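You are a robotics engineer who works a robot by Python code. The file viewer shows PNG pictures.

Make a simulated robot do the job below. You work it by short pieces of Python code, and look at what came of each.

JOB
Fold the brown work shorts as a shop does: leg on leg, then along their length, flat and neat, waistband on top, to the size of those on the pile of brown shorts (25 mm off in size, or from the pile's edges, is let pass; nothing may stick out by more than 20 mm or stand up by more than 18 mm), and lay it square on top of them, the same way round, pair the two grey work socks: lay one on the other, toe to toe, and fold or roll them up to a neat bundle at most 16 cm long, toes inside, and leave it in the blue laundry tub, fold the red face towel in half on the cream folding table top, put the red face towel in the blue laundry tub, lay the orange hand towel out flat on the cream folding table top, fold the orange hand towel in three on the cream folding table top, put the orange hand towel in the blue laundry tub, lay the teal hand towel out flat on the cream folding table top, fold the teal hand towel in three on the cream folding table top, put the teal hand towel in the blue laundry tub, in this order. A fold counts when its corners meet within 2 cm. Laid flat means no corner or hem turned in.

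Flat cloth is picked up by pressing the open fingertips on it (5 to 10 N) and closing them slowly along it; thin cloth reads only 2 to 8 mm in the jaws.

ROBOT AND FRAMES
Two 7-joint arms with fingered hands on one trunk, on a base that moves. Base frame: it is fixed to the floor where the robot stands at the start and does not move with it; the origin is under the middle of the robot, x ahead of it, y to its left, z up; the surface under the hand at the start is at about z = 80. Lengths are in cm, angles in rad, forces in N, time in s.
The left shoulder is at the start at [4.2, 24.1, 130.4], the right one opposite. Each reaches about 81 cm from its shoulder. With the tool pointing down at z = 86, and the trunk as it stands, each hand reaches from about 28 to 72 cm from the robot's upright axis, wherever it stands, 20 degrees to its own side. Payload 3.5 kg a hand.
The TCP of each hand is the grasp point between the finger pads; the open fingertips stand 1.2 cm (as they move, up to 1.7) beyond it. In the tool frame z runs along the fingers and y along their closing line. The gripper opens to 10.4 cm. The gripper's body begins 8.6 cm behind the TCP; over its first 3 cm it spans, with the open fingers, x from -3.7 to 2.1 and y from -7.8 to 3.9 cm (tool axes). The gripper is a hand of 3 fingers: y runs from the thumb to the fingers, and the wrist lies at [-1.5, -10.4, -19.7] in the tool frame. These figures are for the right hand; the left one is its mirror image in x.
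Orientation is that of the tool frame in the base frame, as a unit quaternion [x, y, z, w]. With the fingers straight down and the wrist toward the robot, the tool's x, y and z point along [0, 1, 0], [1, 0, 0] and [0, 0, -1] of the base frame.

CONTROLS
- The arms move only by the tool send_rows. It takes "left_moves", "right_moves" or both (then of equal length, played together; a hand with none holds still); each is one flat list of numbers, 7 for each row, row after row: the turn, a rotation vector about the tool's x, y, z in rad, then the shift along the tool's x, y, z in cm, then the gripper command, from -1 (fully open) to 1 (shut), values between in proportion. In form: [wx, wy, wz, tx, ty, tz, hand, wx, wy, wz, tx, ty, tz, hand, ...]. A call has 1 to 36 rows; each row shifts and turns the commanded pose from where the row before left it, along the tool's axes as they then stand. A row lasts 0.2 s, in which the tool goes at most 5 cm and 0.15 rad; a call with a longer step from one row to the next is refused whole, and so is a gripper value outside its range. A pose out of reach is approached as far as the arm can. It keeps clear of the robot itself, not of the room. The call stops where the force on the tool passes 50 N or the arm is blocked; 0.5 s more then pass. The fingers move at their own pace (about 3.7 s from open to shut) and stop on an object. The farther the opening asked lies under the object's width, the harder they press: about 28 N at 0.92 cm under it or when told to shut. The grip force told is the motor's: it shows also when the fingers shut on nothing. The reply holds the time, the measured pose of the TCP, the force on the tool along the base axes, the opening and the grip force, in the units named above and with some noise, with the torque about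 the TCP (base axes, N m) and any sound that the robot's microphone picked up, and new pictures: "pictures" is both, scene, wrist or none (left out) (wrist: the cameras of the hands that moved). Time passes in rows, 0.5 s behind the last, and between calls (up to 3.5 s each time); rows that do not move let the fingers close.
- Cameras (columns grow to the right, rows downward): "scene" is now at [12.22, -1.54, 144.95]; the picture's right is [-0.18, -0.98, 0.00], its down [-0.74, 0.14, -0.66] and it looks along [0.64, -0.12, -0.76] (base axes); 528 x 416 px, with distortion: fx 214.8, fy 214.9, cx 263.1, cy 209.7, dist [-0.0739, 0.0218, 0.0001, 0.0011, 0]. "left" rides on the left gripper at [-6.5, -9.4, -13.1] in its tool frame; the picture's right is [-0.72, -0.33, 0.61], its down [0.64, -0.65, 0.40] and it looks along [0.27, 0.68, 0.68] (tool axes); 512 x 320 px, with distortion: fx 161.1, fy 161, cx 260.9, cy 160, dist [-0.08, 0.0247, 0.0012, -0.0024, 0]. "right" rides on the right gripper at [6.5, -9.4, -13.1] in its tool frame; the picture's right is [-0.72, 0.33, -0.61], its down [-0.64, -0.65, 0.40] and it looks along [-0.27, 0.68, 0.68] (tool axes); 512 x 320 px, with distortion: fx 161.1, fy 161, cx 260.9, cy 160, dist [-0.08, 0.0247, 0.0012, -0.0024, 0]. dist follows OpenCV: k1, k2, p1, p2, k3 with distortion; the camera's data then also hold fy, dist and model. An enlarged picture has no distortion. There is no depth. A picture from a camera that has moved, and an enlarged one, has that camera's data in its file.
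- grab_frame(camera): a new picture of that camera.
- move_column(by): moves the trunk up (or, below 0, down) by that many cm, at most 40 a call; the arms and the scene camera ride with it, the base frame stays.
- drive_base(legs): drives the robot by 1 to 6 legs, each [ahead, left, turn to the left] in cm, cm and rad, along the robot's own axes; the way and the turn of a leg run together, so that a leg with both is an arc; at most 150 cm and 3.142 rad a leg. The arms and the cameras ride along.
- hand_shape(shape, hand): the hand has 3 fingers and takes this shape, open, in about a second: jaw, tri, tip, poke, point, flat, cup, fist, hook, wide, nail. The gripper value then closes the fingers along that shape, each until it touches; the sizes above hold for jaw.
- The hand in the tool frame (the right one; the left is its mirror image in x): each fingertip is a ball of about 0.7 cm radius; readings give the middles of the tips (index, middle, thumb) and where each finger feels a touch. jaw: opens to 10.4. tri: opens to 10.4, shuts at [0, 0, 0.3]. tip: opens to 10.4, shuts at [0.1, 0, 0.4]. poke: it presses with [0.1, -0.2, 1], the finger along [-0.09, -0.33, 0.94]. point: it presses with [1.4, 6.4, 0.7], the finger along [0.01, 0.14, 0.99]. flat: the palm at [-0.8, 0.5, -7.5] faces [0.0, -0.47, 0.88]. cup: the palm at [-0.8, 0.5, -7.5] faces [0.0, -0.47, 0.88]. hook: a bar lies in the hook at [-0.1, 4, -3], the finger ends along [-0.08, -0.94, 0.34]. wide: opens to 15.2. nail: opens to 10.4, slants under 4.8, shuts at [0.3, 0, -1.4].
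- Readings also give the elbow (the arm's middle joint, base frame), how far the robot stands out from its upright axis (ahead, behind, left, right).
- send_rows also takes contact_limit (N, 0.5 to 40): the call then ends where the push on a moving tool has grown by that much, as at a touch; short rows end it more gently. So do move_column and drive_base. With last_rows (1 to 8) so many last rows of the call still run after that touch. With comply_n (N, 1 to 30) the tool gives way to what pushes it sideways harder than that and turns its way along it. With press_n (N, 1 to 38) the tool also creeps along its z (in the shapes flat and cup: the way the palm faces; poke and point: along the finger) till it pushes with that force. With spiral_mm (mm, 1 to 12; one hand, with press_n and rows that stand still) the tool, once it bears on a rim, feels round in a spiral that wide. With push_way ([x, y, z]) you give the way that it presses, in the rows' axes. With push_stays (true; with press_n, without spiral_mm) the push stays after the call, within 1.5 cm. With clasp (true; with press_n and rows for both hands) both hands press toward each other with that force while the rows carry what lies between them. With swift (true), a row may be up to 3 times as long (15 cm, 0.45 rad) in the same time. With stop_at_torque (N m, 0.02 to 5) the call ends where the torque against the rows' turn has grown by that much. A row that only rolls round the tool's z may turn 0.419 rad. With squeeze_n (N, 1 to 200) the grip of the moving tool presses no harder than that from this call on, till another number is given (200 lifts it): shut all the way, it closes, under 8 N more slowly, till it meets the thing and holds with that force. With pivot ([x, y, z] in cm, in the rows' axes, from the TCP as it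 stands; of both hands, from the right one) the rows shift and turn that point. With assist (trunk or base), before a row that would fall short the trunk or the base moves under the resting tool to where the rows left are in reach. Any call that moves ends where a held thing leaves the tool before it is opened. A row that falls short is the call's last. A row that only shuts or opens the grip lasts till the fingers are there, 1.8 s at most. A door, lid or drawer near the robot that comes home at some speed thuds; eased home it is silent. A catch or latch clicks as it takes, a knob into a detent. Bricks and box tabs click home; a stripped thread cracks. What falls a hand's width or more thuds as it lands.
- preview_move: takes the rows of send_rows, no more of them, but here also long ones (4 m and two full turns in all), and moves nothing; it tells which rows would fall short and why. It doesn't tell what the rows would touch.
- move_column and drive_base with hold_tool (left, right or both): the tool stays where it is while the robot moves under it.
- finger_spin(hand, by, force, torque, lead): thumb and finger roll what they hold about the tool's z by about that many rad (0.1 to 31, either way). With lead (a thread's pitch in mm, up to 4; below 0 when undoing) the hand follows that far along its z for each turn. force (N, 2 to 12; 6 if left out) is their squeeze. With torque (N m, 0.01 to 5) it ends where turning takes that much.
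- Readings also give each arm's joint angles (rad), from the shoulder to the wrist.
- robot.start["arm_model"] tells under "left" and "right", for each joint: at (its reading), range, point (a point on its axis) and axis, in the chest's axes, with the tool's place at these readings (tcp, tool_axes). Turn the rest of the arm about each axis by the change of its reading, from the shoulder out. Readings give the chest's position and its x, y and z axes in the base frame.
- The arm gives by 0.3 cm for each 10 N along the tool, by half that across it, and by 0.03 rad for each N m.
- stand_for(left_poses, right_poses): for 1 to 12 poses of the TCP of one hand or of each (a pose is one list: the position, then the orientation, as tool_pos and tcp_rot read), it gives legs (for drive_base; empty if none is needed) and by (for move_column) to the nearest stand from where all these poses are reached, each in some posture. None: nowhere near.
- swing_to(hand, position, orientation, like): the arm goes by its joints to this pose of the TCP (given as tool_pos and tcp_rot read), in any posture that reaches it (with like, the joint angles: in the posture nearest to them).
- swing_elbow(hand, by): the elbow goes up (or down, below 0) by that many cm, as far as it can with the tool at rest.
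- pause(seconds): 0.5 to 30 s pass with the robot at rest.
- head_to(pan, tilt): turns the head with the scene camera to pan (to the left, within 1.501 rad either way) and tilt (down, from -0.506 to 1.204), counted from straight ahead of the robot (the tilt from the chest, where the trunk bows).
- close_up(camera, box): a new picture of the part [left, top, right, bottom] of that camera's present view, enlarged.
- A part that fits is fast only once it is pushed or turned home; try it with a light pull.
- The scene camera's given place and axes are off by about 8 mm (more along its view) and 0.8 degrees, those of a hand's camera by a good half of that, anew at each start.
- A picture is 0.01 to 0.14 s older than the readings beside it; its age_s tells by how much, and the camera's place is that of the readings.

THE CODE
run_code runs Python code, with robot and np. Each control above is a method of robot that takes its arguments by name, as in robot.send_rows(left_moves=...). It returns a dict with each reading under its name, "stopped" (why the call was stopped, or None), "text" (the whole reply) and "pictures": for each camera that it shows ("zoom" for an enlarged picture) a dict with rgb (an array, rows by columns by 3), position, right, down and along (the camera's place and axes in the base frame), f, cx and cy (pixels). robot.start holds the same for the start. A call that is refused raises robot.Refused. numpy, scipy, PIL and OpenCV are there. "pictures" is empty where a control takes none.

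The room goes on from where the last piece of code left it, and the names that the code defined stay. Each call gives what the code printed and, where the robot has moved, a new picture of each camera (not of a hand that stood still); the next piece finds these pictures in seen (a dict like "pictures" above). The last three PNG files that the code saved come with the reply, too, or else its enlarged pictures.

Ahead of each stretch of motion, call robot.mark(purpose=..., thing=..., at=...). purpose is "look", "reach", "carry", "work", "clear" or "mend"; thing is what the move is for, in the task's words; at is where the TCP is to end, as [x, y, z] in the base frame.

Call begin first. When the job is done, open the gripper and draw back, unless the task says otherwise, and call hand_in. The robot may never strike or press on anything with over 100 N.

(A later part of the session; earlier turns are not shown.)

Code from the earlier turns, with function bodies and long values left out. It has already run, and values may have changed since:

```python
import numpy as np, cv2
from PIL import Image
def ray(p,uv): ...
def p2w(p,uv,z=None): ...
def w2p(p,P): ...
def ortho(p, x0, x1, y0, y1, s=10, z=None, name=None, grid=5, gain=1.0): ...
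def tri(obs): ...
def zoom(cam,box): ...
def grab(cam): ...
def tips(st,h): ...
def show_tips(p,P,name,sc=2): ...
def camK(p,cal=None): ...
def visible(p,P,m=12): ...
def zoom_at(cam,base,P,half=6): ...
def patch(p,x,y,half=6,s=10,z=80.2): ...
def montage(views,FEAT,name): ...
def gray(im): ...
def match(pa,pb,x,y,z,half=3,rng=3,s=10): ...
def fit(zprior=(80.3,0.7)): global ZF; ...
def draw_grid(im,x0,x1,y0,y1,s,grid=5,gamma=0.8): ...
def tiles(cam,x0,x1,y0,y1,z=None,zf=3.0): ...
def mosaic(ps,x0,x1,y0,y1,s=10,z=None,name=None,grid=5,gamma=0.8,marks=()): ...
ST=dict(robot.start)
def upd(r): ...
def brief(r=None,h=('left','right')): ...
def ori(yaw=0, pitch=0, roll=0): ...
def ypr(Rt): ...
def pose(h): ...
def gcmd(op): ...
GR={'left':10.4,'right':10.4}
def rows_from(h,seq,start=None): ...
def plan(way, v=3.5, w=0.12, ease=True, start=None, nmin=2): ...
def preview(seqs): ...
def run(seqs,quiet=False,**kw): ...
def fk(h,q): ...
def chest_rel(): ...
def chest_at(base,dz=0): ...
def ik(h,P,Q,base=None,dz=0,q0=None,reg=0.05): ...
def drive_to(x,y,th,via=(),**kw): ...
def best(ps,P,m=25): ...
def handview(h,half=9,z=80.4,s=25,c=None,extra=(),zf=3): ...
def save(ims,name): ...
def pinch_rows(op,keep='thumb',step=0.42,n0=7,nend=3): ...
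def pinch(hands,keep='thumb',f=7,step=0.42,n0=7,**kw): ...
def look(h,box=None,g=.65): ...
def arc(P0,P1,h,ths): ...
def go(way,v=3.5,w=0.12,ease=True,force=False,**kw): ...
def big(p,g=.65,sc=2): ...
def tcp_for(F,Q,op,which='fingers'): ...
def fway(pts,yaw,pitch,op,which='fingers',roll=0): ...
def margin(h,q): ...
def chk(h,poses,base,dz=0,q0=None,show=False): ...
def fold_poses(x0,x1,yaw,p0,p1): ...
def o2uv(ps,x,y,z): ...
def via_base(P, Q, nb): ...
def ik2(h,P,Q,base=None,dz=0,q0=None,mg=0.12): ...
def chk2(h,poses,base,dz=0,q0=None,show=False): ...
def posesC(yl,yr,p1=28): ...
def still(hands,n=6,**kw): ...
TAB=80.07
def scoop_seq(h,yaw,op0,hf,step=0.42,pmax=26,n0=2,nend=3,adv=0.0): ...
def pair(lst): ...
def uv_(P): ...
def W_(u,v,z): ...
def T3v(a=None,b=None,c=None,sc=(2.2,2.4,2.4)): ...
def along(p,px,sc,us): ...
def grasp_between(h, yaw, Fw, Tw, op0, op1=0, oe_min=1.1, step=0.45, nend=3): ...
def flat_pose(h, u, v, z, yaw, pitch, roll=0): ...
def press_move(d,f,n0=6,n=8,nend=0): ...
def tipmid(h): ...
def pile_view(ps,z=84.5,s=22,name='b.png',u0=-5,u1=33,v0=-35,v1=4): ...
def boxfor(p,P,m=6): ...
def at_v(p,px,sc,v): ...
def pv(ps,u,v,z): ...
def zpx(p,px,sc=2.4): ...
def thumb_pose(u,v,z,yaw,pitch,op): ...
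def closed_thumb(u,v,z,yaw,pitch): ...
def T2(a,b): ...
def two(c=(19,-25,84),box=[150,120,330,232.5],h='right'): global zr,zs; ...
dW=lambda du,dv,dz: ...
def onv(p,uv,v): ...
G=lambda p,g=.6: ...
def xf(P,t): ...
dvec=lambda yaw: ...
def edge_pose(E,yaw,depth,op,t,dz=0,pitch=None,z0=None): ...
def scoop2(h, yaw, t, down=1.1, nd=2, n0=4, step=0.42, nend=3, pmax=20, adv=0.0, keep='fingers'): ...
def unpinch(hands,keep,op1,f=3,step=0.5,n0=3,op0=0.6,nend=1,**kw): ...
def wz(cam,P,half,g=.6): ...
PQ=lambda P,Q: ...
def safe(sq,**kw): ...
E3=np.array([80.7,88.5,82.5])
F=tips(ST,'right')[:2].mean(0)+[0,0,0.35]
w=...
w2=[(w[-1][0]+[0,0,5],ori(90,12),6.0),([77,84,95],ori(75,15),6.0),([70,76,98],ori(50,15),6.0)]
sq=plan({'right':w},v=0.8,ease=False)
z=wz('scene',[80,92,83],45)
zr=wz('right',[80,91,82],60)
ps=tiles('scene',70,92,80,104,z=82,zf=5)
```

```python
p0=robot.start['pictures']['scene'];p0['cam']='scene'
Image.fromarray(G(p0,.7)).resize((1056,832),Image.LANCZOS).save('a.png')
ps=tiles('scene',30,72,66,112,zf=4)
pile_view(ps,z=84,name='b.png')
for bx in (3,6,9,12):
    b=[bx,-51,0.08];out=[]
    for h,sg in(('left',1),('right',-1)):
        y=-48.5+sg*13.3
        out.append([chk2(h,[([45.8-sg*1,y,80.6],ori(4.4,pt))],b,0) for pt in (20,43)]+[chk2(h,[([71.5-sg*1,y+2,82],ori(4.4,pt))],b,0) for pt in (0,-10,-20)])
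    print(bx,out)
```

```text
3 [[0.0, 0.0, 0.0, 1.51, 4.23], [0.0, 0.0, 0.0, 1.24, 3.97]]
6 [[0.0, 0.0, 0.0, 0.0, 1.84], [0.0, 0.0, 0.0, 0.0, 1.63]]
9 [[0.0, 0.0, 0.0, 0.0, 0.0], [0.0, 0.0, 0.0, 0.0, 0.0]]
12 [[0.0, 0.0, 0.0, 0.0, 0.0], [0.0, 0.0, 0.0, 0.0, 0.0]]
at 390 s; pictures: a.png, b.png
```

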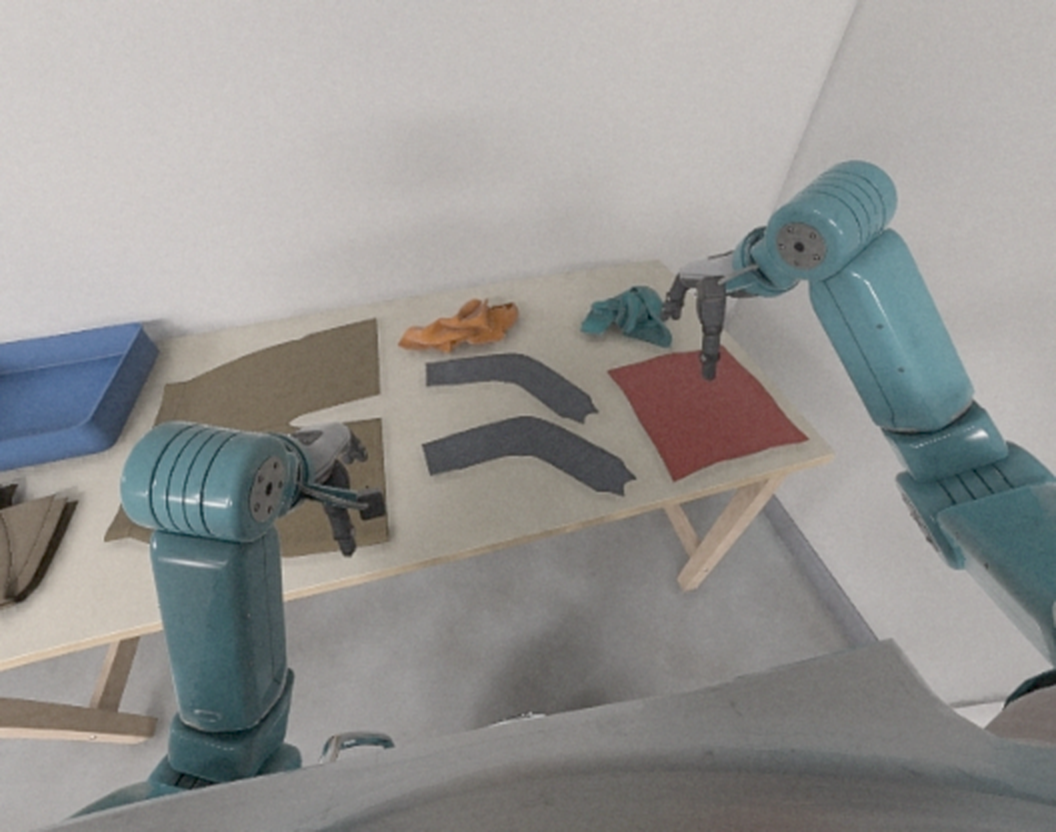

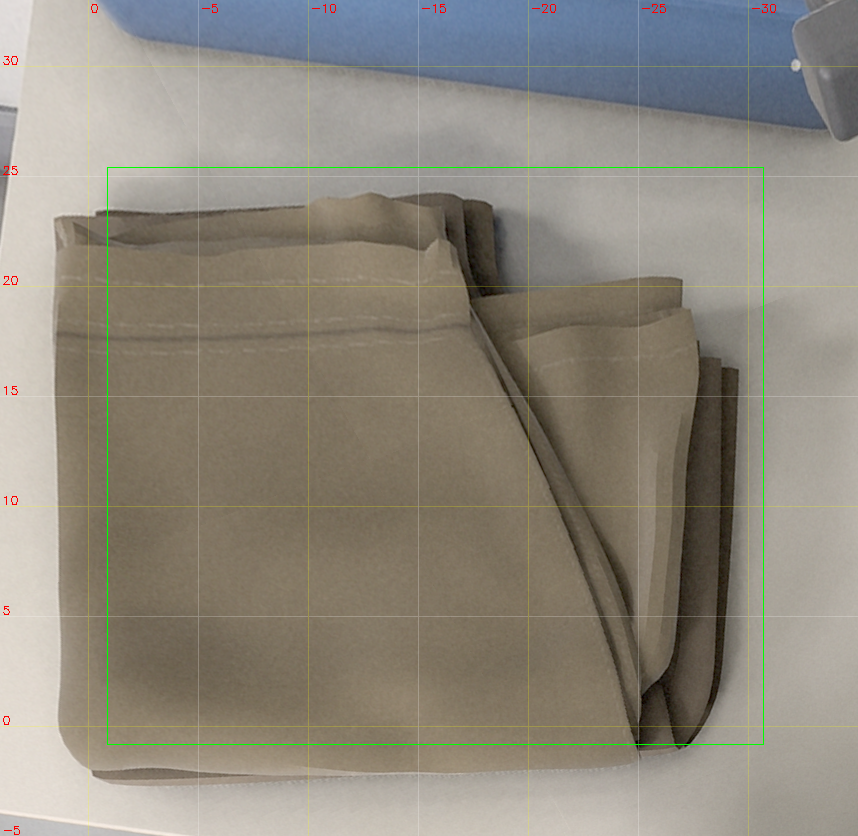

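```python
print([p2w(p0,np.array(uv)/2,0).round(1) for uv in((762,510),(810,580),(858,648),(690,590))])
print(p2w(p0,np.array((832,455))/2,TAB).round(1))
```

```text
[array([  73.7, -103.4,    0. ]), array([  45.3, -106. ,    0. ]), array([  22.6, -108.5,    0. ]), array([ 50.5, -63.3,   0. ])]
[ 47.3 -66.7  80.1]
at 390 s; pictures: none, as the robot has not moved
```

```python
robot.mark(purpose='reach',thing='red face towel',at=[50,-62,84])
drive_to(8.5,-47.5,0.0,via=[(16.5,12,0.28)])
ps=tiles('scene',40,88,-70,-26,zf=4)
mosaic(ps,40,88,-72,-24,s=18,z=80.3,name='a.png',gamma=.6);
```

```text
legs [[-26.924, -38.287, -0.316], [-16.278, -57.991, -0.28]]
t 396.4 stopped: None base [8.66, -47.89, -0.002] chest [12.63, -47.88, 121.94]
  left pos [48.52, -18.24, 91.98] ypr [-21.9  24.1  -0.8] F [-1.3, 0.4, 1.4] open 4.37 grip 0.0 q [-1.1   1.48  0.53  2.34  2.86  0.39 -1.61] elb [14.5, 6.4, 119.0]
  right pos [56.23, -58.05, 97.83] ypr [15.7 14.8 -0.3] F [-0.9, 0.3, 0.7] open 5.97 grip 0.0 q [ 1.36  0.77 -1.5   2.27  0.42 -1.31  1.32] elb [36.9, -91.0, 114.3]
at 396 s; pictures: scene, right, left, a.png
```

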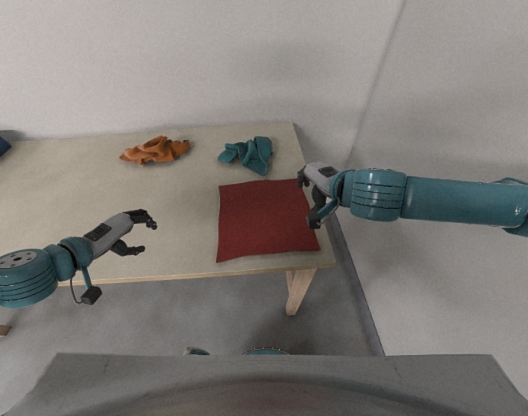

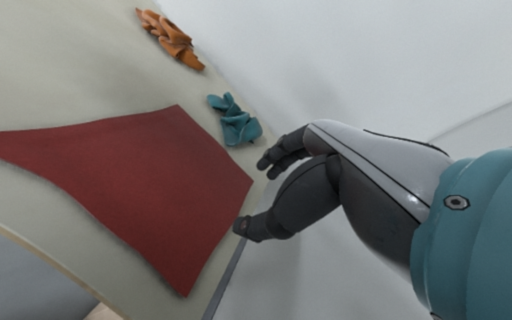

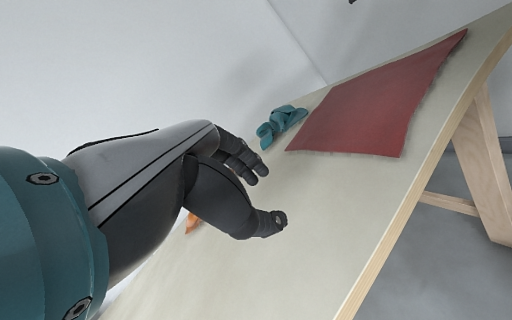

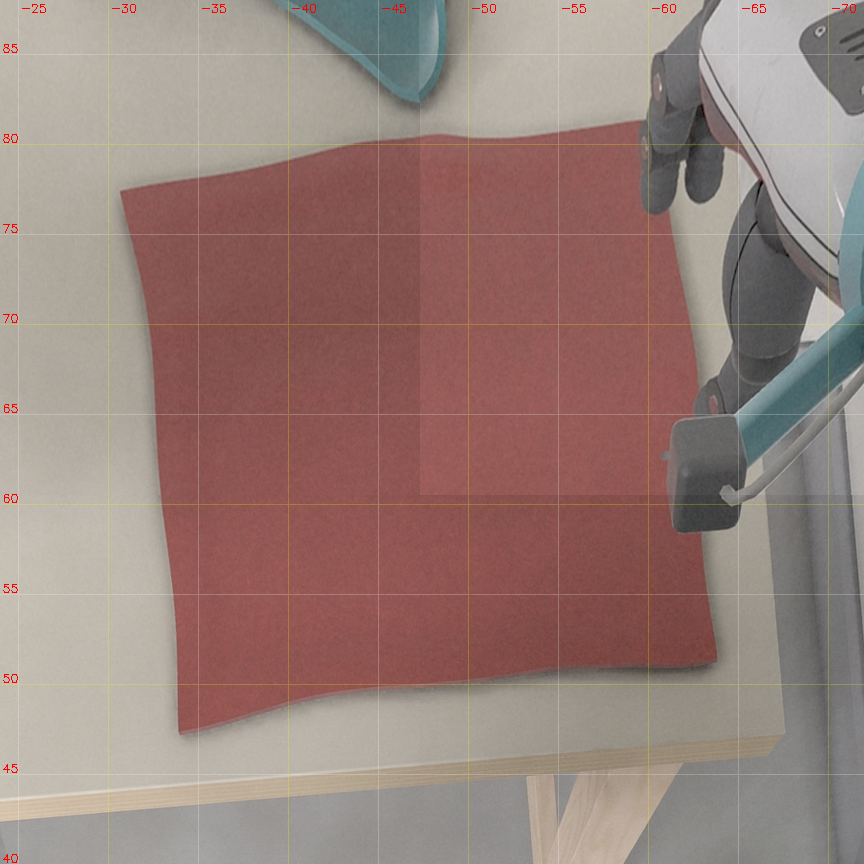

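```python
pr_=tiles('right',42,86,-70,-28,z=80.3,zf=2.5);pl_=tiles('left',42,86,-70,-28,z=80.3,zf=4)
A=draw_grid(mosaic(pr_,42,86,-70,-26,s=16,z=80.3),42,86,-70,-26,16,5,.6);B=draw_grid(mosaic(pl_,42,86,-70,-26,s=16,z=80.3),42,86,-70,-26,16,5,.6)
Image.fromarray(np.hstack([A,B])).save('a.png')
base=ST['robot x, y, heading'];Pg,Qg=np.array([47,-33,91.]),ori(5,20)
qg,e,_=ik2('left',Pg,Qg,base,0);q0=np.array(ST['left_joint angles']);print(qg,e)
c,A_=chest_at(base,0)
for f in np.linspace(0,1,7):
    a,B_,pts=fk('left',q0+(qg-q0)*f);P=A_@a+c;M=A_@B_
    print(round(f,2),'tcp',P.round(1),'cam',(P+M@[-6.5,-9.4,-13.1]).round(1),'wrist',(pts[5]@A_.T+c).round(1),'elb',(pts[3]@A_.T+c).round(1))
```

```text
[ 0.36  0.58 -1.02  2.39 -0.43 -1.63  1.14] 2.492229225042987
0.0 tcp [ 48.5 -18.3  92. ] cam [ 33.2 -18.9 100.2] wrist [ 32.9 -10.  105.7] elb [ 14.5   6.3 119. ]
0.17 tcp [ 44.4 -24.3  93.3] cam [ 29.3 -19.7 100.6] wrist [ 31.  -10.1 104.1] elb [ 11.1   5.7 115.8]
0.33 tcp [ 38.2 -29.6  90.6] cam [ 25.7 -21.3  99.5] wrist [ 30.1 -12.2 102.2] elb [  9.3   4.1 111.3]
0.5 tcp [ 34.1 -32.4  85.5] cam [ 24.5 -24.5  97.7] wrist [ 30.4 -16.4 100.7] elb [  9.7   1.7 106.2]
0.67 tcp [ 35.2 -33.1  81.5] cam [ 26.  -29.7  95.8] wrist [ 31.3 -22.  100.5] elb [ 12.4  -1.4 101.5]
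0.83 tcp [ 41.2 -33.3  82. ] cam [ 30.2 -36.1  95.1] wrist [ 32.1 -28.3 101.8] elb [16.9 -5.1 98. ]
1.0 tcp [ 48.5 -33.9  89.4] cam [ 36.  -42.   98.4] wrist [ 31.9 -34.4 104.3] elb [22.6 -9.3 96.4]
at 396 s; pictures: a.png
```

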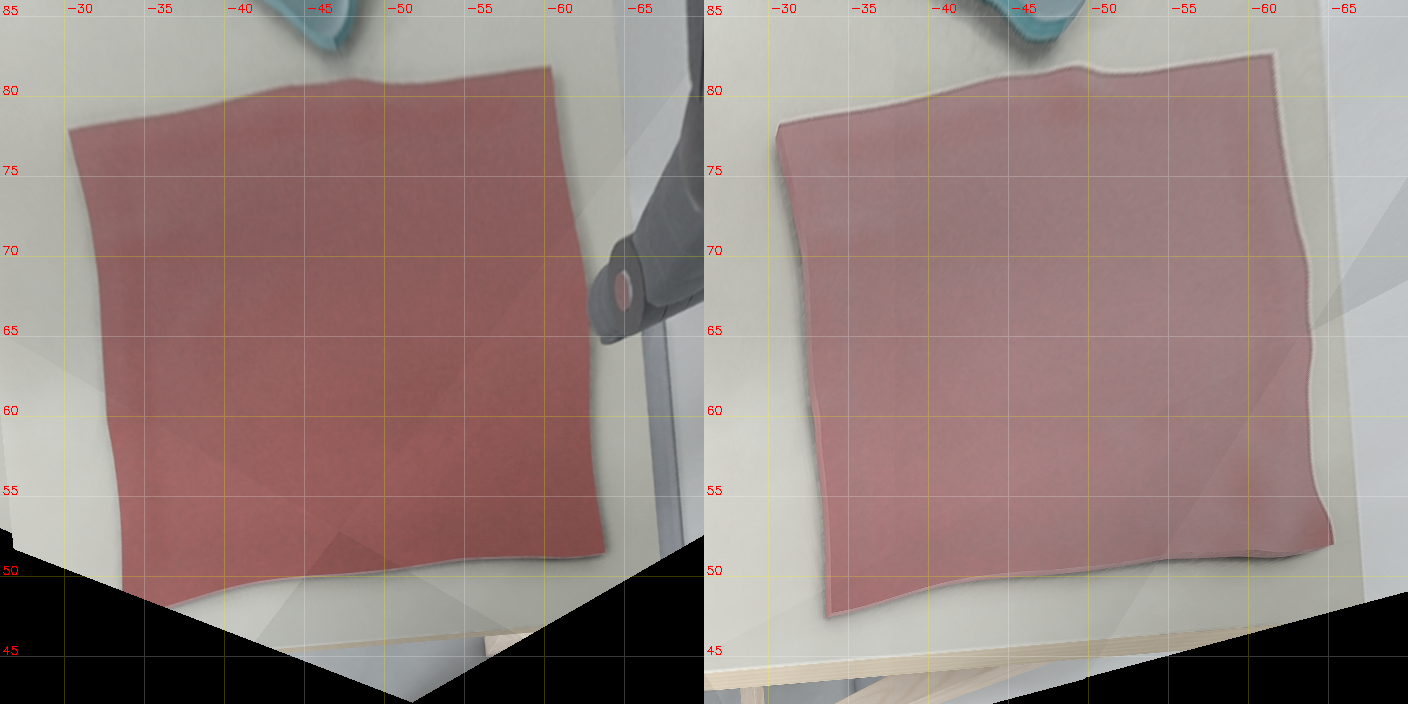

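```python
Pg,Qg=np.array([52.5,-33,93.]),ori(3,27)
qg,e,_=ik2('left',Pg,Qg,base,0,q0=[.5,.7,-1,2.2,-.3,-1.2,1.2]);print(qg,e)
for f in np.linspace(0,1,7):
    a,B_,pts=fk('left',q0+(qg-q0)*f);P=A_@a+c;M=A_@B_
    print(round(f,2),'tcp',P.round(1),'cam',(P+M@[-6.5,-9.4,-13.1]).round(1))
robot.mark(purpose='reach',thing='red face towel',at=[46.5,-35.8,81])
try:
    upd(robot.swing_to(hand='left',position=[float(x) for x in Pg],orientation=[float(x) for x in Qg.as_quat()],like=[float(x) for x in qg]));brief()
except robot.Refused as e: print('refused',e)
```

```text
[ 0.47  0.67 -1.    2.39 -0.37 -1.52  1.16] 0.03804165090509981
0.0 tcp [ 48.5 -18.3  92. ] cam [ 33.2 -18.9 100.2]
0.17 tcp [ 45.3 -24.2  94. ] cam [ 30.  -19.8 101. ]
0.33 tcp [ 40.  -29.3  92. ] cam [ 27.  -21.3 100.3]
0.5 tcp [ 36.9 -32.   87.4] cam [ 26.3 -24.1  98.7]
0.67 tcp [ 38.7 -32.5  83.8] cam [ 28.2 -28.8  97.1]
0.83 tcp [ 45.2 -32.5  84.8] cam [ 32.7 -34.7  96.8]
1.0 tcp [ 52.5 -33.   93. ] cam [ 38.6 -40.3 100.4]
t 400.6 stopped: None base [8.65, -47.93, -0.002] chest [12.65, -47.87, 121.92]
  left pos [52.46, -32.97, 93.03] ypr [ 3.1 26.9  0. ] F [-0.8, -0.2, 1.9] open 4.37 grip 0.0 q [ 0.42  0.64 -0.95  2.4  -0.38 -1.51  1.12] elb [24.0, -7.7, 97.8]
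  right pos [56.23, -58.04, 97.83] ypr [15.7 14.8 -0.3] F [-1.0, 1.1, 0.6] open 5.97 grip 0.1 q [ 1.36  0.77 -1.5   2.27  0.42 -1.31  1.32] elb [36.9, -91.0, 114.3]
at 401 s; pictures: scene, left
```

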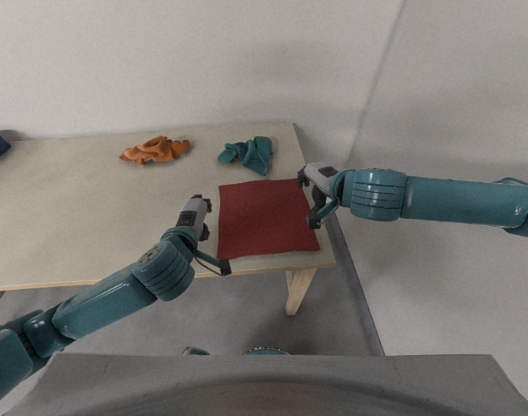

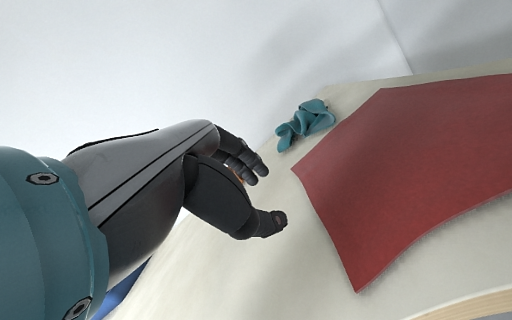

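```python
def ft_pose(F,T,yaw):
    F=np.array(F,float);T=np.array(T,float);dv=F-T;hz=dv@dvec(yaw);d=np.hypot(hz,dv[2])
    Q=ori(yaw,np.degrees(np.arctan2(dv[2],hz)+0.08/d));op=max(0,d-1.45)
    return (F-Q.apply([0,d/2,0.36]),Q,op)
xe=lambda y:44.0+(-26-y)*0.083
def edge_plan(F0,yaw,zf,inside=0.15):
    d=dvec(yaw);s=0
    for _ in range(4): s+=(F0[0]-s*d[0]-xe(F0[1]-s*d[1]))/d[0]
    Eg=np.array([F0[0],F0[1],zf])-s*d
    return dict(F0=np.array([F0[0],F0[1],zf]),E=Eg,T=Eg-1.1*d-[0,0,2.0],F1=Eg+inside*d,yaw=yaw)
def edge_seq(pl,n,nend=3,pmax=44):
    out=[];d=dvec(pl['yaw']);Fm=pl['E']+0.95*d
    for i in range(1,n+1): out.append(ft_pose(pl['F0']+(Fm-pl['F0'])*i/n,pl['T'],pl['yaw']))
    d0=out[-1][2]+1.45;u=d*np.cos(np.radians(pmax))+[0,0,np.sin(np.radians(pmax))]
    for i in range(1,4):
        F=Fm+(pl['F1']-Fm)*i/3;dd=d0+(1.8-d0)*i/3;p,Q,op=ft_pose(F,F-dd*u,pl['yaw']);out.append((p,Q,op if i<3 else 0))
    return out+[out[-1]]*nend
EP={'left':edge_plan((49.75,-35.6),4.4,TAB+1.0),'right':edge_plan((53.2,-61.75),4.4,TAB+1.0)}
way={}
for h in EP:
    p,Q,op=ft_pose(EP[h]['F0'],EP[h]['T'],4.4);print(h,p.round(2),np.round(ypr(Q),1),round(op,2),EP[h]['T'].round(2))
    way[h]=[(p+[0.5,0,6],Q,op),(p+[0,0,1.3],Q,op)]
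go(way,v=2.8)
for h in EP: print(tips(ST,h).round(2))
Image.fromarray(np.hstack([handview('left',7,80.2,34),handview('right',7,80.2,34)])).save('a.png')
```

```text
left [ 46.64 -35.84  80.37] [ 4.4 19.1  0. ] 4.91 [ 43.73 -36.06  79.07]
right [ 49.47 -62.04  80.38] [ 4.4 15.9 -0. ] 6.13 [ 45.91 -62.31  79.07]
t 402.9 stopped: None base [8.65, -47.93, -0.002] chest [12.62, -47.87, 121.99]
  left pos [46.68, -35.89, 81.58] ypr [ 4.3 19.4  0.1] F [-0.6, 0.1, 1.7] open 4.81 grip 0.0 q [ 0.24  0.56 -1.1   2.19 -0.58 -1.42  1.28] elb [19.3, -9.9, 95.2]
  right pos [49.44, -62.03, 81.67] ypr [ 4.3 16.1  0. ] F [-0.7, 0.6, 1.0] open 6.06 grip 0.2 q [ 0.94  0.79 -1.73  2.19 -0.23 -1.36  1.68] elb [31.3, -91.4, 105.6]
  >> left joints allow a turn about the tool's z of: [5.585, -1.222] | right joints allow a turn about the tool's z of: [1.571, -1.571]
[[ 49.82 -36.32  82.26]
 [ 49.73 -34.54  82.22]
 [ 43.76 -36.04  80.21]]
[[ 53.05 -61.15  82.27]
 [ 53.29 -62.87  82.28]
 [ 45.87 -62.3   80.29]]
at 403 s; pictures: scene, right, left, a.png
```

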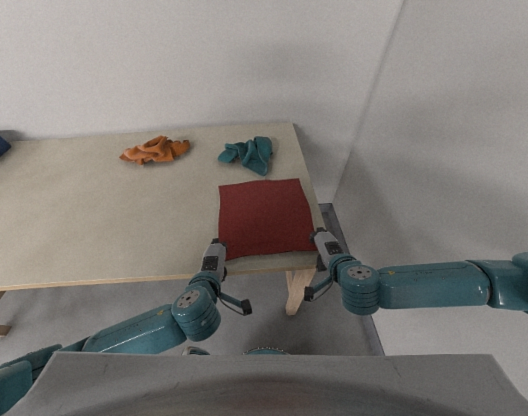

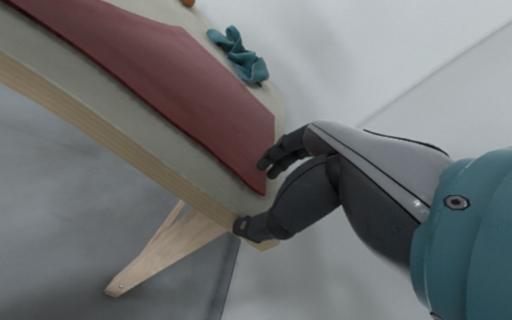

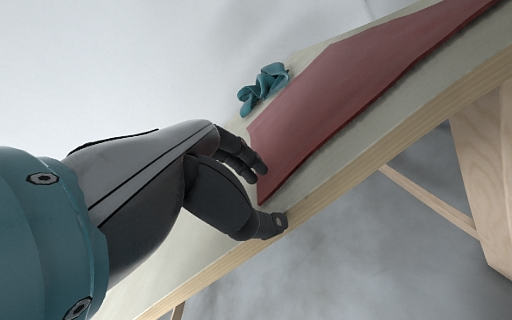

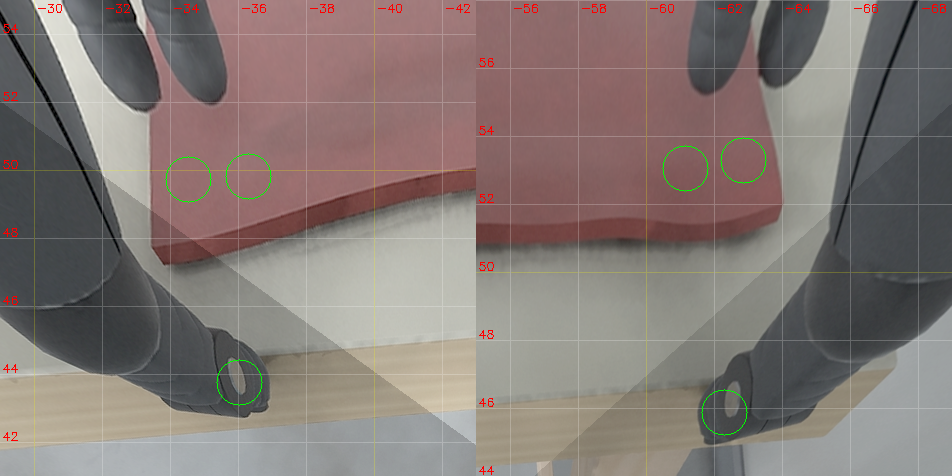

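```python
def touch(hands,down,f=3,nd=2,n0=4):
    args={}
    for h in hands:
        t=pose(h)[1].inv().apply([0,0,-down])/nd;g=gcmd(GR[h]);args[h+'_moves']=[0,0,0,*map(float,t),g]*nd+[0,0,0,0,0,0,g]*n0
    pw=np.mean([pose(h)[1].inv().apply([0,0,-1]) for h in hands],0)
    r=upd(robot.send_rows(**args,press_n=f,push_way=[float(x) for x in pw]));brief(h=hands);return r
touch(['left','right'],1.1,f=3.5)
for h in EP: print(tips(ST,h).round(2),ST[h+'_fingertips'])
```

```text
t 404.5 stopped: None base [8.65, -47.93, -0.002] chest [12.62, -47.87, 121.99]
  left pos [46.71, -35.88, 80.72] ypr [ 4.3 19.4  0.1] F [-0.7, 0.5, 1.5] open 4.81 grip 0.0 q [ 0.23  0.56 -1.1   2.16 -0.59 -1.4   1.3 ] elb [19.1, -10.0, 95.2]
  right pos [49.44, -62.02, 80.7] ypr [ 4.3 16.1  0. ] F [-0.8, 0.8, 0.9] open 6.06 grip 0.1 q [ 0.92  0.78 -1.74  2.16 -0.25 -1.34  1.69] elb [31.1, -91.2, 105.2]
  >> left joints allow a turn about the tool's z of: [5.585, -1.222] | right joints allow a turn about the tool's z of: [1.047, -1.571]
[[ 49.85 -36.31  81.4 ]
 [ 49.76 -34.53  81.36]
 [ 43.79 -36.03  79.35]] [[-0.67, 3.15, 0.39], [1.11, 3.18, 0.44], [0.07, -3.21, 0.32]]
[[ 53.05 -61.14  81.3 ]
 [ 53.29 -62.86  81.31]
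 [ 45.87 -62.29  79.32]] [[0.6, 3.69, 0.44], [-1.13, 3.8, 0.46], [0.0, -3.82, 0.33]]
at 405 s; pictures: scene, right, left
```

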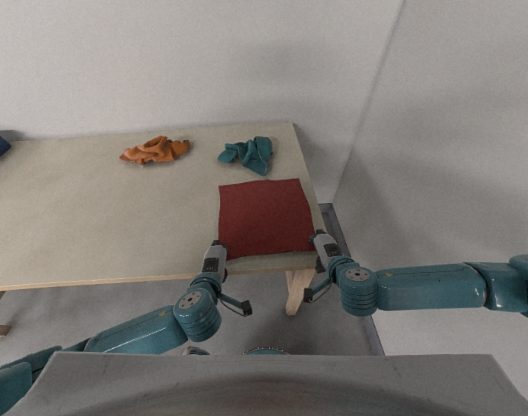

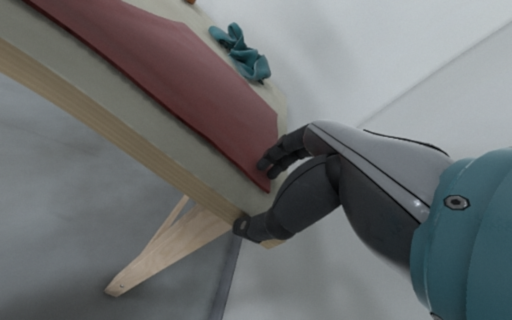

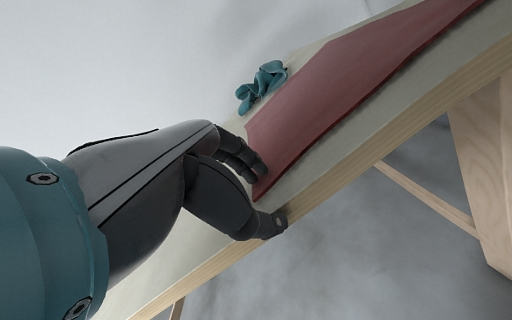

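```python
EP={'left':edge_plan((49.8,-35.65),4.4,TAB+0.8),'right':edge_plan((53.2,-61.75),4.4,TAB+0.8)}
for h in EP: EP[h]['T']=EP[h]['T']+[0,0,0.1]
safe({h:[ft_pose(EP[h]['F0'],EP[h]['T'],4.4)[:2]+(GR[h],)]*3 for h in EP})
for h in EP: print(tips(ST,h).round(2),ST[h+'_fingertips'])
```

```text
t 405.4 stopped: None base [8.65, -47.93, -0.002] chest [12.58, -47.87, 121.99]
  left pos [46.63, -35.91, 80.41] ypr [ 4.5 18.1 -0.3] F [-0.3, 0.7, 4.1] open 4.87 grip 0.0 q [ 0.23  0.56 -1.09  2.16 -0.56 -1.39  1.3 ] elb [19.2, -10.0, 95.2]
  right pos [49.53, -62.01, 80.45] ypr [ 4.3 15.4 -0. ] F [-1.6, 0.6, 4.1] open 6.09 grip 0.0 q [ 0.92  0.78 -1.73  2.15 -0.23 -1.33  1.68] elb [31.2, -91.1, 105.2]
  >> left joints allow a turn about the tool's z of: [5.585, -1.222] | right joints allow a turn about the tool's z of: [1.047, -1.571]
[[ 49.89 -36.22  81.04]
 [ 49.61 -34.5   80.97]
 [ 43.68 -36.07  79.11]] [[-0.56, 3.26, 0.41], [1.18, 3.1, 0.42], [0.07, -3.21, 0.32]]
[[ 53.15 -61.13  81.  ]
 [ 53.39 -62.85  81.01]
 [ 45.94 -62.28  79.12]] [[0.6, 3.69, 0.44], [-1.13, 3.8, 0.46], [0.0, -3.82, 0.33]]
at 405 s; pictures: scene, left
```

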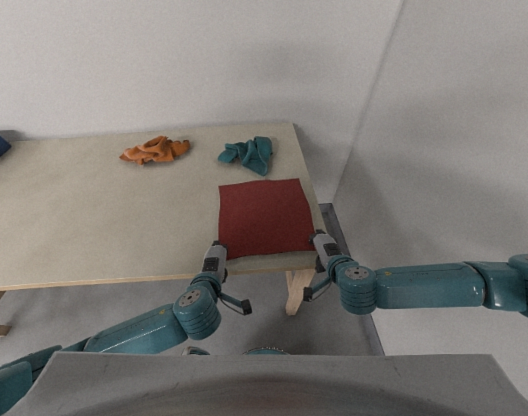

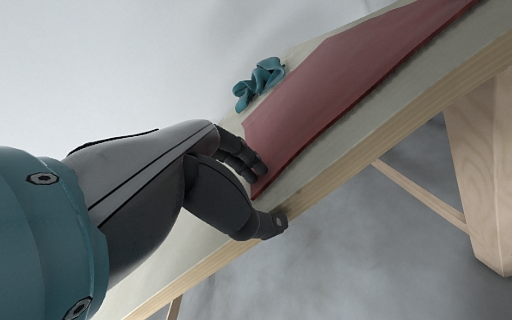

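```python
EP={'left':edge_plan((49.8,-35.65),4.4,TAB+0.93),'right':edge_plan((53.25,-61.75),4.4,TAB+0.93)}
for h in EP: EP[h]['T']=EP[h]['T']+[0,0,0.1]
sq={h:edge_seq(EP[h],13) for h in EP}
for h in EP: print([(int(ypr(q)[1]),round(o,1)) for p,q,o in sq[h]])
robot.mark(purpose='reach',thing='red face towel',at=[float(x) for x in sq['right'][-1][0]])
safe(sq,squeeze_n=9)
for h in EP: print(tips(ST,h).round(2),ST[h+'_fingertips'])
Image.fromarray(np.hstack([look('left',[215,160,335,235]),look('right',[190,160,310,235])])).save('a.png')
ps=tiles('scene',40,82,-70,-26,zf=4)
mosaic(ps,38,82,-70,-26,s=18,z=80.3,name='b.png',gamma=.6);
```

```text
[(18, np.float64(4.6)), (19, np.float64(4.3)), (21, np.float64(4.0)), (22, np.float64(3.8)), (23, np.float64(3.5)), (25, np.float64(3.2)), (26, np.float64(2.9)), (28, np.float64(2.6)), (31, np.float64(2.3)), (33, np.float64(2.1)), (36, np.float64(1.8)), (40, np.float64(1.6)), (44, np.float64(1.3)), (45, np.float64(1.0)), (46, np.float64(0.7)), (46, 0), (46, 0), (46, 0), (46, 0)]
[(15, np.float64(5.8)), (16, np.float64(5.4)), (17, np.float64(5.0)), (19, np.float64(4.6)), (20, np.float64(4.2)), (22, np.float64(3.8)), (23, np.float64(3.4)), (25, np.float64(3.1)), (28, np.float64(2.7)), (31, np.float64(2.3)), (34, np.float64(2.0)), (39, np.float64(1.7)), (44, np.float64(1.3)), (45, np.float64(1.0)), (46, np.float64(0.7)), (46, 0), (46, 0), (46, 0), (46, 0)]
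t 409.7 stopped: None base [8.65, -47.93, -0.002] chest [12.59, -47.86, 121.97]
  left pos [44.1, -36.06, 80.68] ypr [ 4.5 46.4 -0.1] F [1.0, 0.2, 9.3] open 0.0 grip 5.4 q [ 0.08  0.55 -1.26  1.92 -1.36 -1.35  1.73] elb [14.6, -10.6, 94.5]
  right pos [46.28, -62.3, 80.68] ypr [ 4.5 46.3  0. ] F [-1.7, 1.5, 6.6] open 0.0 grip 4.9 q [ 0.66  0.72 -1.88  1.96 -1.11 -1.54  1.98] elb [26.3, -89.9, 100.4]
  >> left_touch: [-, -, [-0.13, -0.21, 0.94]] | right_touch: [-, -, [0.02, -0.02, 0.91]] | left joints allow a turn about the tool's z of: [5.061, -1.571] | right joints allow a turn about the tool's z of: [2.618, -4.887]
[[ 45.15 -36.72  80.95]
 [ 44.83 -34.89  80.89]
 [ 43.95 -36.18  80.03]] [[-0.74, 0.88, 0.53], [1.11, 0.72, 0.45], [-0.11, -0.58, 0.33]]
[[ 47.15 -61.55  80.97]
 [ 47.27 -63.27  80.91]
 [ 46.17 -62.4   79.96]] [[0.68, 0.85, 0.47], [-1.04, 0.8, 0.5], [-0.09, -0.6, 0.41]]
at 410 s; pictures: scene, right, left, a.png, b.png
```

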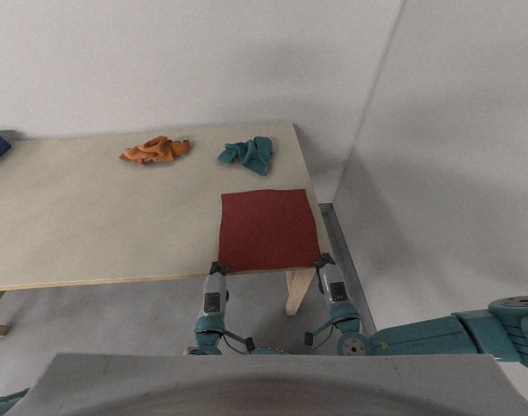

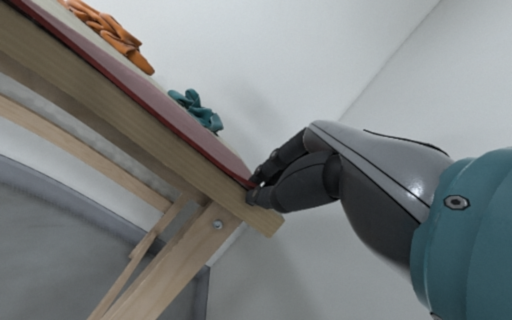

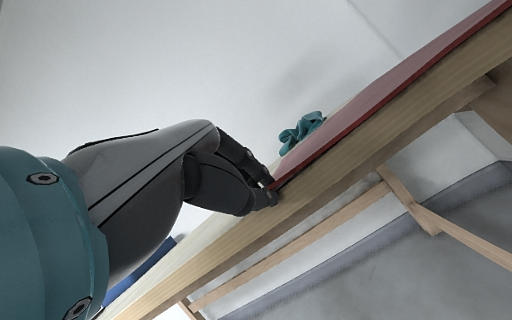

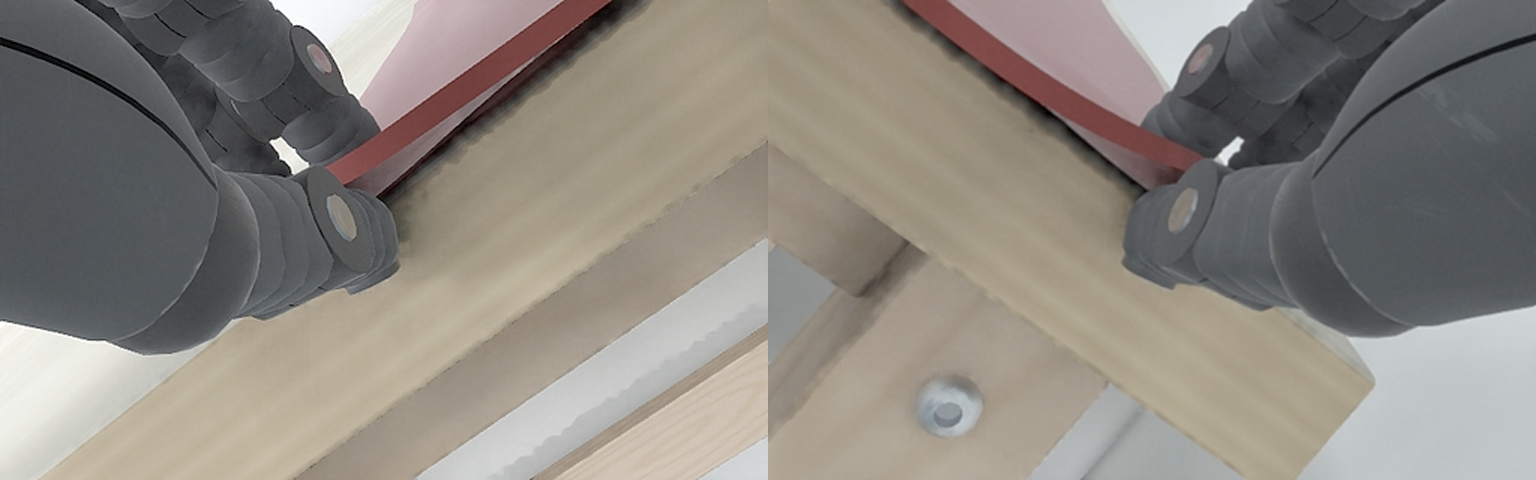

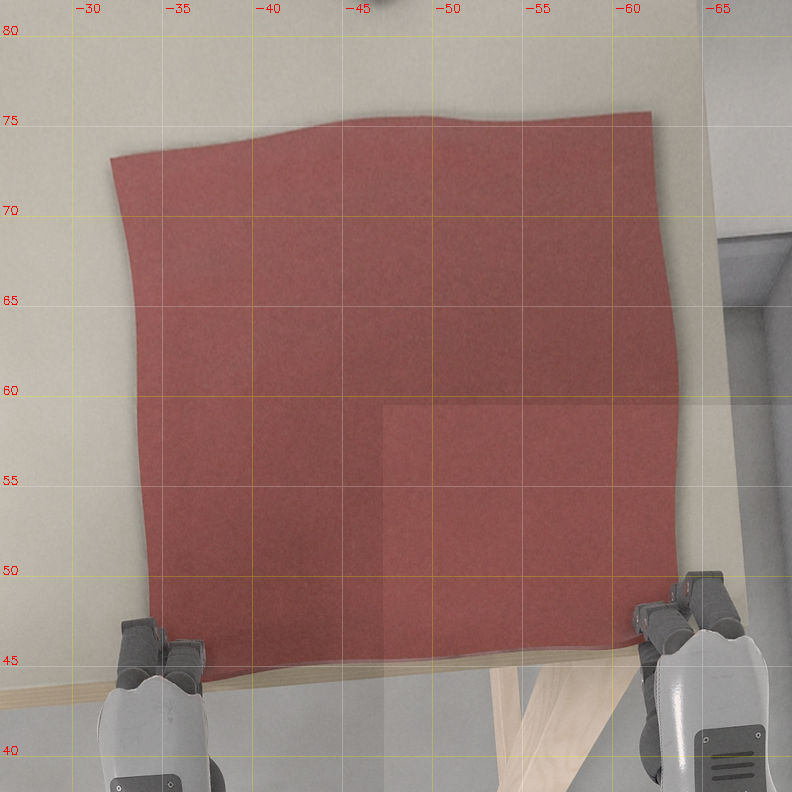

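```python
def flip_way(h,Tend,yaw1,pt1,hgt,pta=None):
    # from the present grip over an apex to a pose whose thumb centre is at Tend
    p0,Q0=pose(h);y0,pt0,_=ypr(Q0);Q1=ori(yaw1,pt1);p1=np.array(Tend)-Q1.apply([0,-0.7,0.35])
    ap=(p0+p1)/2;ap[2]=TAB+hgt;pta=(pt0+pt1)/2-3 if pta is None else pta;out=[]
    for f in (.1,.5,.88): out.append((p0+(ap-p0)*f+[0,0,.45],ori(y0+(yaw1-y0)*f/2,pt0+(pta-pt0)*f),0))
    for f in (.12,.5,.85): out.append((ap+(p1-ap)*f+[0,0,.5],ori(y0+(yaw1-y0)*(1+f)/2,pta+(pt1-pta)*f),0))
    return out+[(p1,Q1,0)]
d=dvec(4.9)
way={'left':flip_way('left',np.array([73.36,-34.05,81.85])-1.7*d,4.9,-15,13.6),'right':flip_way('right',np.array([75.63,-60.25,81.85])-1.7*d,4.9,-15,13.6)}
robot.mark(purpose='work',thing='red face towel',at=[float(x) for x in way['right'][-1][0]])
go(way,v=2.0,w=0.1)
for h in EP: print(tips(ST,h).round(2),ST[h+'_fingertips'])
Image.fromarray(np.hstack([look('left',[195,140,355,240]),look('right',[170,140,330,240])])).save('a.png')
ps=tiles('scene',50,82,-70,-26,zf=4)
mosaic(ps,48,82,-70,-26,s=20,z=80.5,name='b.png',gamma=.6);
```

```text
PREVIEW: right hand would fall short: row 21 (row 21: the arm is stretched; short by 0.6 cm and 0.017 rad; the last pose is in reach with the trunk moved by -10.0 cm; with assist the robot looks for a place from which the rows are in reach)
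left fingertips at the last pose, as now bent (base frame): [[73.2, -34.8, 81.0], [73.0, -33.0, 81.0], [71.8, -34.4, 81.6]]
right fingertips at the last pose, as now bent (base frame): [[75.4, -59.7, 80.9], [75.5, -61.3, 80.9], [74.0, -60.4, 81.4]]
Traceback (most recent call last):
  File "code148", line 11, in <module>
    go(way,v=2.0,w=0.1)
    ~~^^^^^^^^^^^^^^^^^
  File "code23", line 10, in go
    if not force: raise RuntimeError('not run')
                  ^^^^^^^^^^^^^^^^^^^^^^^^^^^^^
RuntimeError: not run
at 410 s; pictures: scene
```

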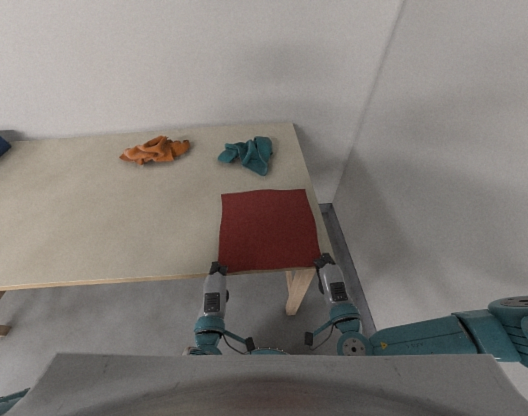

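```python
way={'left':flip_way('left',np.array([73.36,-34.05,81.7])-1.8*d,4.9,-10,13.6),'right':flip_way('right',np.array([75.63,-60.25,81.65])-1.8*d,4.9,-6,13.6)}
robot.mark(purpose='work',thing='red face towel',at=[float(x) for x in way['right'][-1][0]])
go(way,v=2.0,w=0.1)
for h in EP: print(tips(ST,h).round(2),ST[h+'_fingertips'])
Image.fromarray(np.hstack([look('left',[195,140,355,240]),look('right',[170,140,330,240])])).save('a.png')
ps=tiles('scene',50,82,-70,-26,zf=4)
mosaic(ps,48,82,-70,-26,s=20,z=80.5,name='b.png',gamma=.6);
```

```text
t 414.6 stopped: None base [8.65, -47.93, -0.002] chest [12.55, -47.88, 121.95]
  left pos [72.24, -34.25, 81.71] ypr [  4.8 -10.1   0.2] F [-1.5, -0.6, 2.4] open 0.0 grip 8.5 q [ 1.01  0.1  -0.71  0.88  0.34 -1.2   0.58] elb [39.6, -22.6, 104.5]
  right pos [74.49, -60.34, 81.75] ypr [ 5.  -6.3  0.3] F [-1.6, 0.9, 2.8] open 0.0 grip 9.0 q [ 1.3   0.18 -1.47  0.74  0.97 -0.85  0.64] elb [42.5, -74.7, 110.5]
  >> left joints allow a turn about the tool's z of: [0.698, -0.524] | right joints allow a turn about the tool's z of: [0.524, -0.349]
[[ 72.82 -34.82  81.16]
 [ 72.58 -33.11  81.2 ]
 [ 71.54 -34.35  81.48]] [[-0.62, 0.62, 0.45], [1.11, 0.52, 0.43], [-0.04, -0.65, 0.35]]
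[[ 74.88 -59.62  81.23]
 [ 74.83 -61.4   81.46]
 [ 73.78 -60.41  81.48]] [[0.68, 0.51, 0.47], [-1.09, 0.28, 0.26], [-0.01, -0.68, 0.35]]
at 415 s; pictures: scene, right, left, a.png, b.png
```

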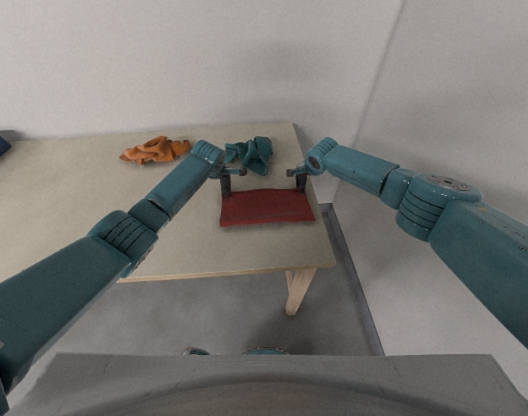

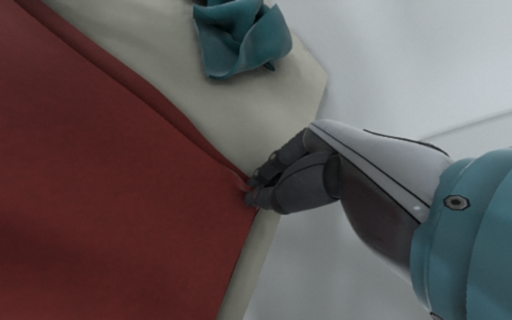

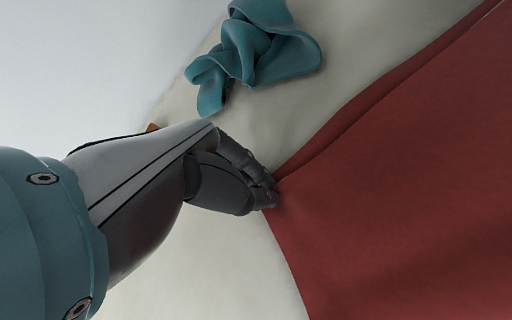

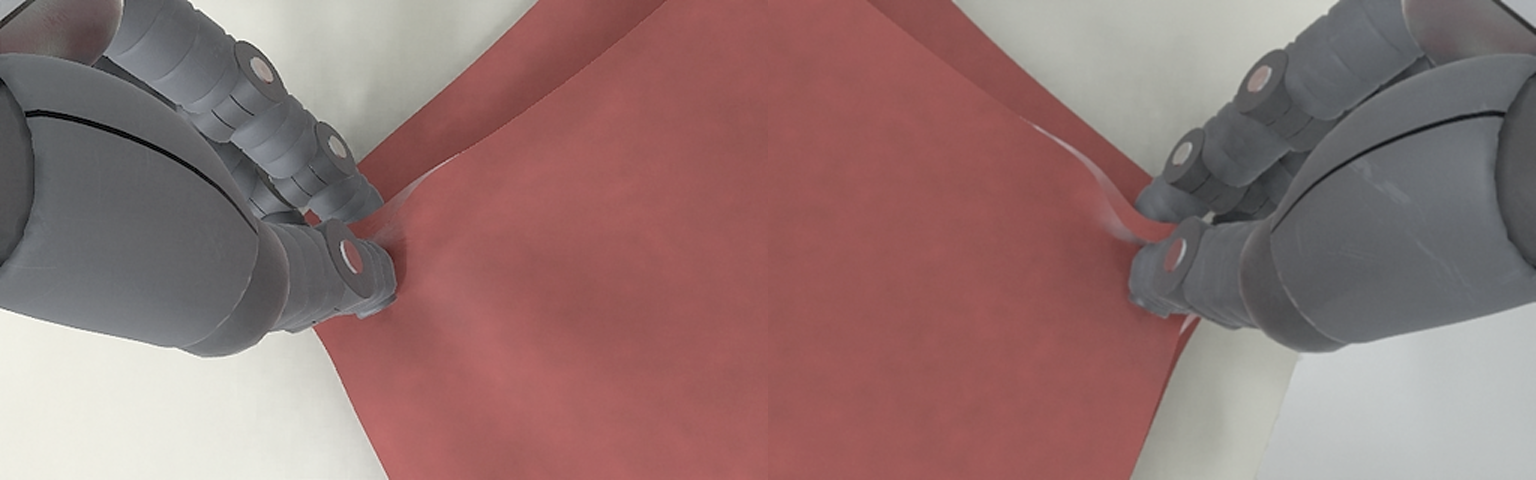

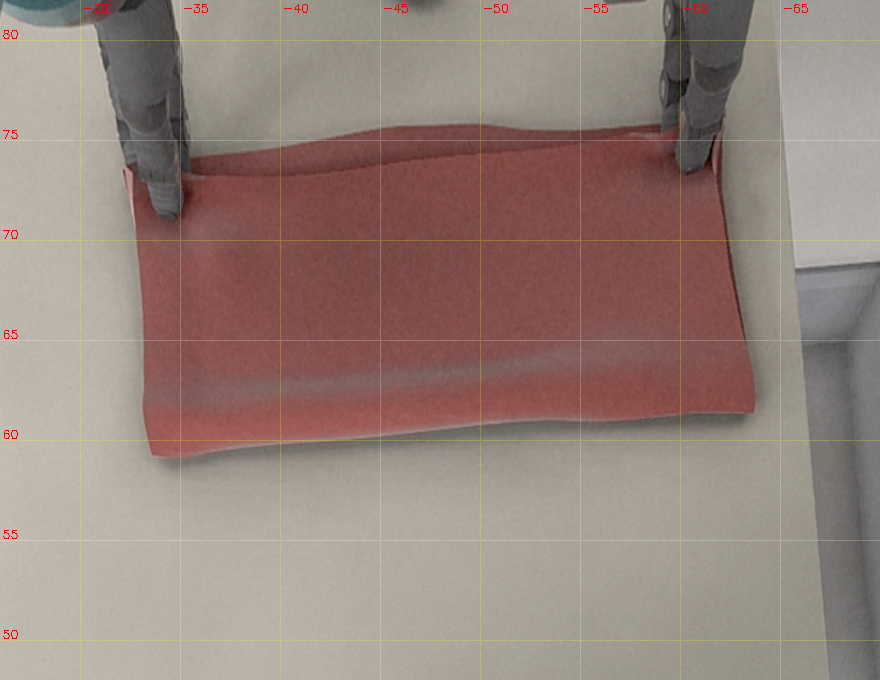

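```python
way={};w2={}
for h in EP:
    T=tips(ST,h)[2];Q=ori(4.9,4)
    way[h]=[(tcp_for(T+[0,0,0.15],Q,3.0,'thumb'),Q,3.0)]
    w2[h]=[(way[h][0][0]+[-0.3,0,2.5],ori(4.9,6),3.4),(way[h][0][0]+[-7,0,7],ori(4.9,10),3.6)]
robot.mark(purpose='clear',thing='red face towel',at=[float(x) for x in w2['right'][-1][0]])
sq=plan(way,v=0.7,ease=False);s2=plan(w2,v=2.5,start={h:way[h][0] for h in way})
safe({h:sq[h]+s2[h] for h in sq})
ps=tiles('scene',50,82,-70,-26,zf=4)
mosaic(ps,48,82,-70,-26,s=20,z=80.5,name='b.png',gamma=.6);
zl=wz('left',[73,-34,80.5],50);zr=wz('right',[75.5,-60,80.5],50)
Image.fromarray(np.hstack([cv2.resize(G(z),None,fx=1.5,fy=1.5,interpolation=cv2.INTER_CUBIC) for z in(zl,zr)])).save('a.png')
```

```text
t 418.0 stopped: None base [8.65, -47.93, -0.002] chest [12.64, -47.87, 121.93]
  left pos [66.77, -34.14, 88.9] ypr [4.9 9.8 0.2] F [0.1, -0.1, 0.8] open 3.45 grip 0.0 q [ 0.73  0.34 -0.75  1.71  0.06 -1.38  0.84] elb [33.2, -15.5, 99.2]
  right pos [69.0, -60.26, 88.83] ypr [ 4.9 10.2 -0.4] F [-0.7, 0.6, 0.4] open 3.55 grip 0.1 q [ 1.31  0.55 -1.54  1.6   0.45 -1.04  1.26] elb [39.8, -85.4, 111.6]
  >> left joints allow a turn about the tool's z of: [2.443, -1.92] | right joints allow a turn about the tool's z of: [1.92, -0.698]
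at 418 s; pictures: scene, right, left, b.png, a.png
```

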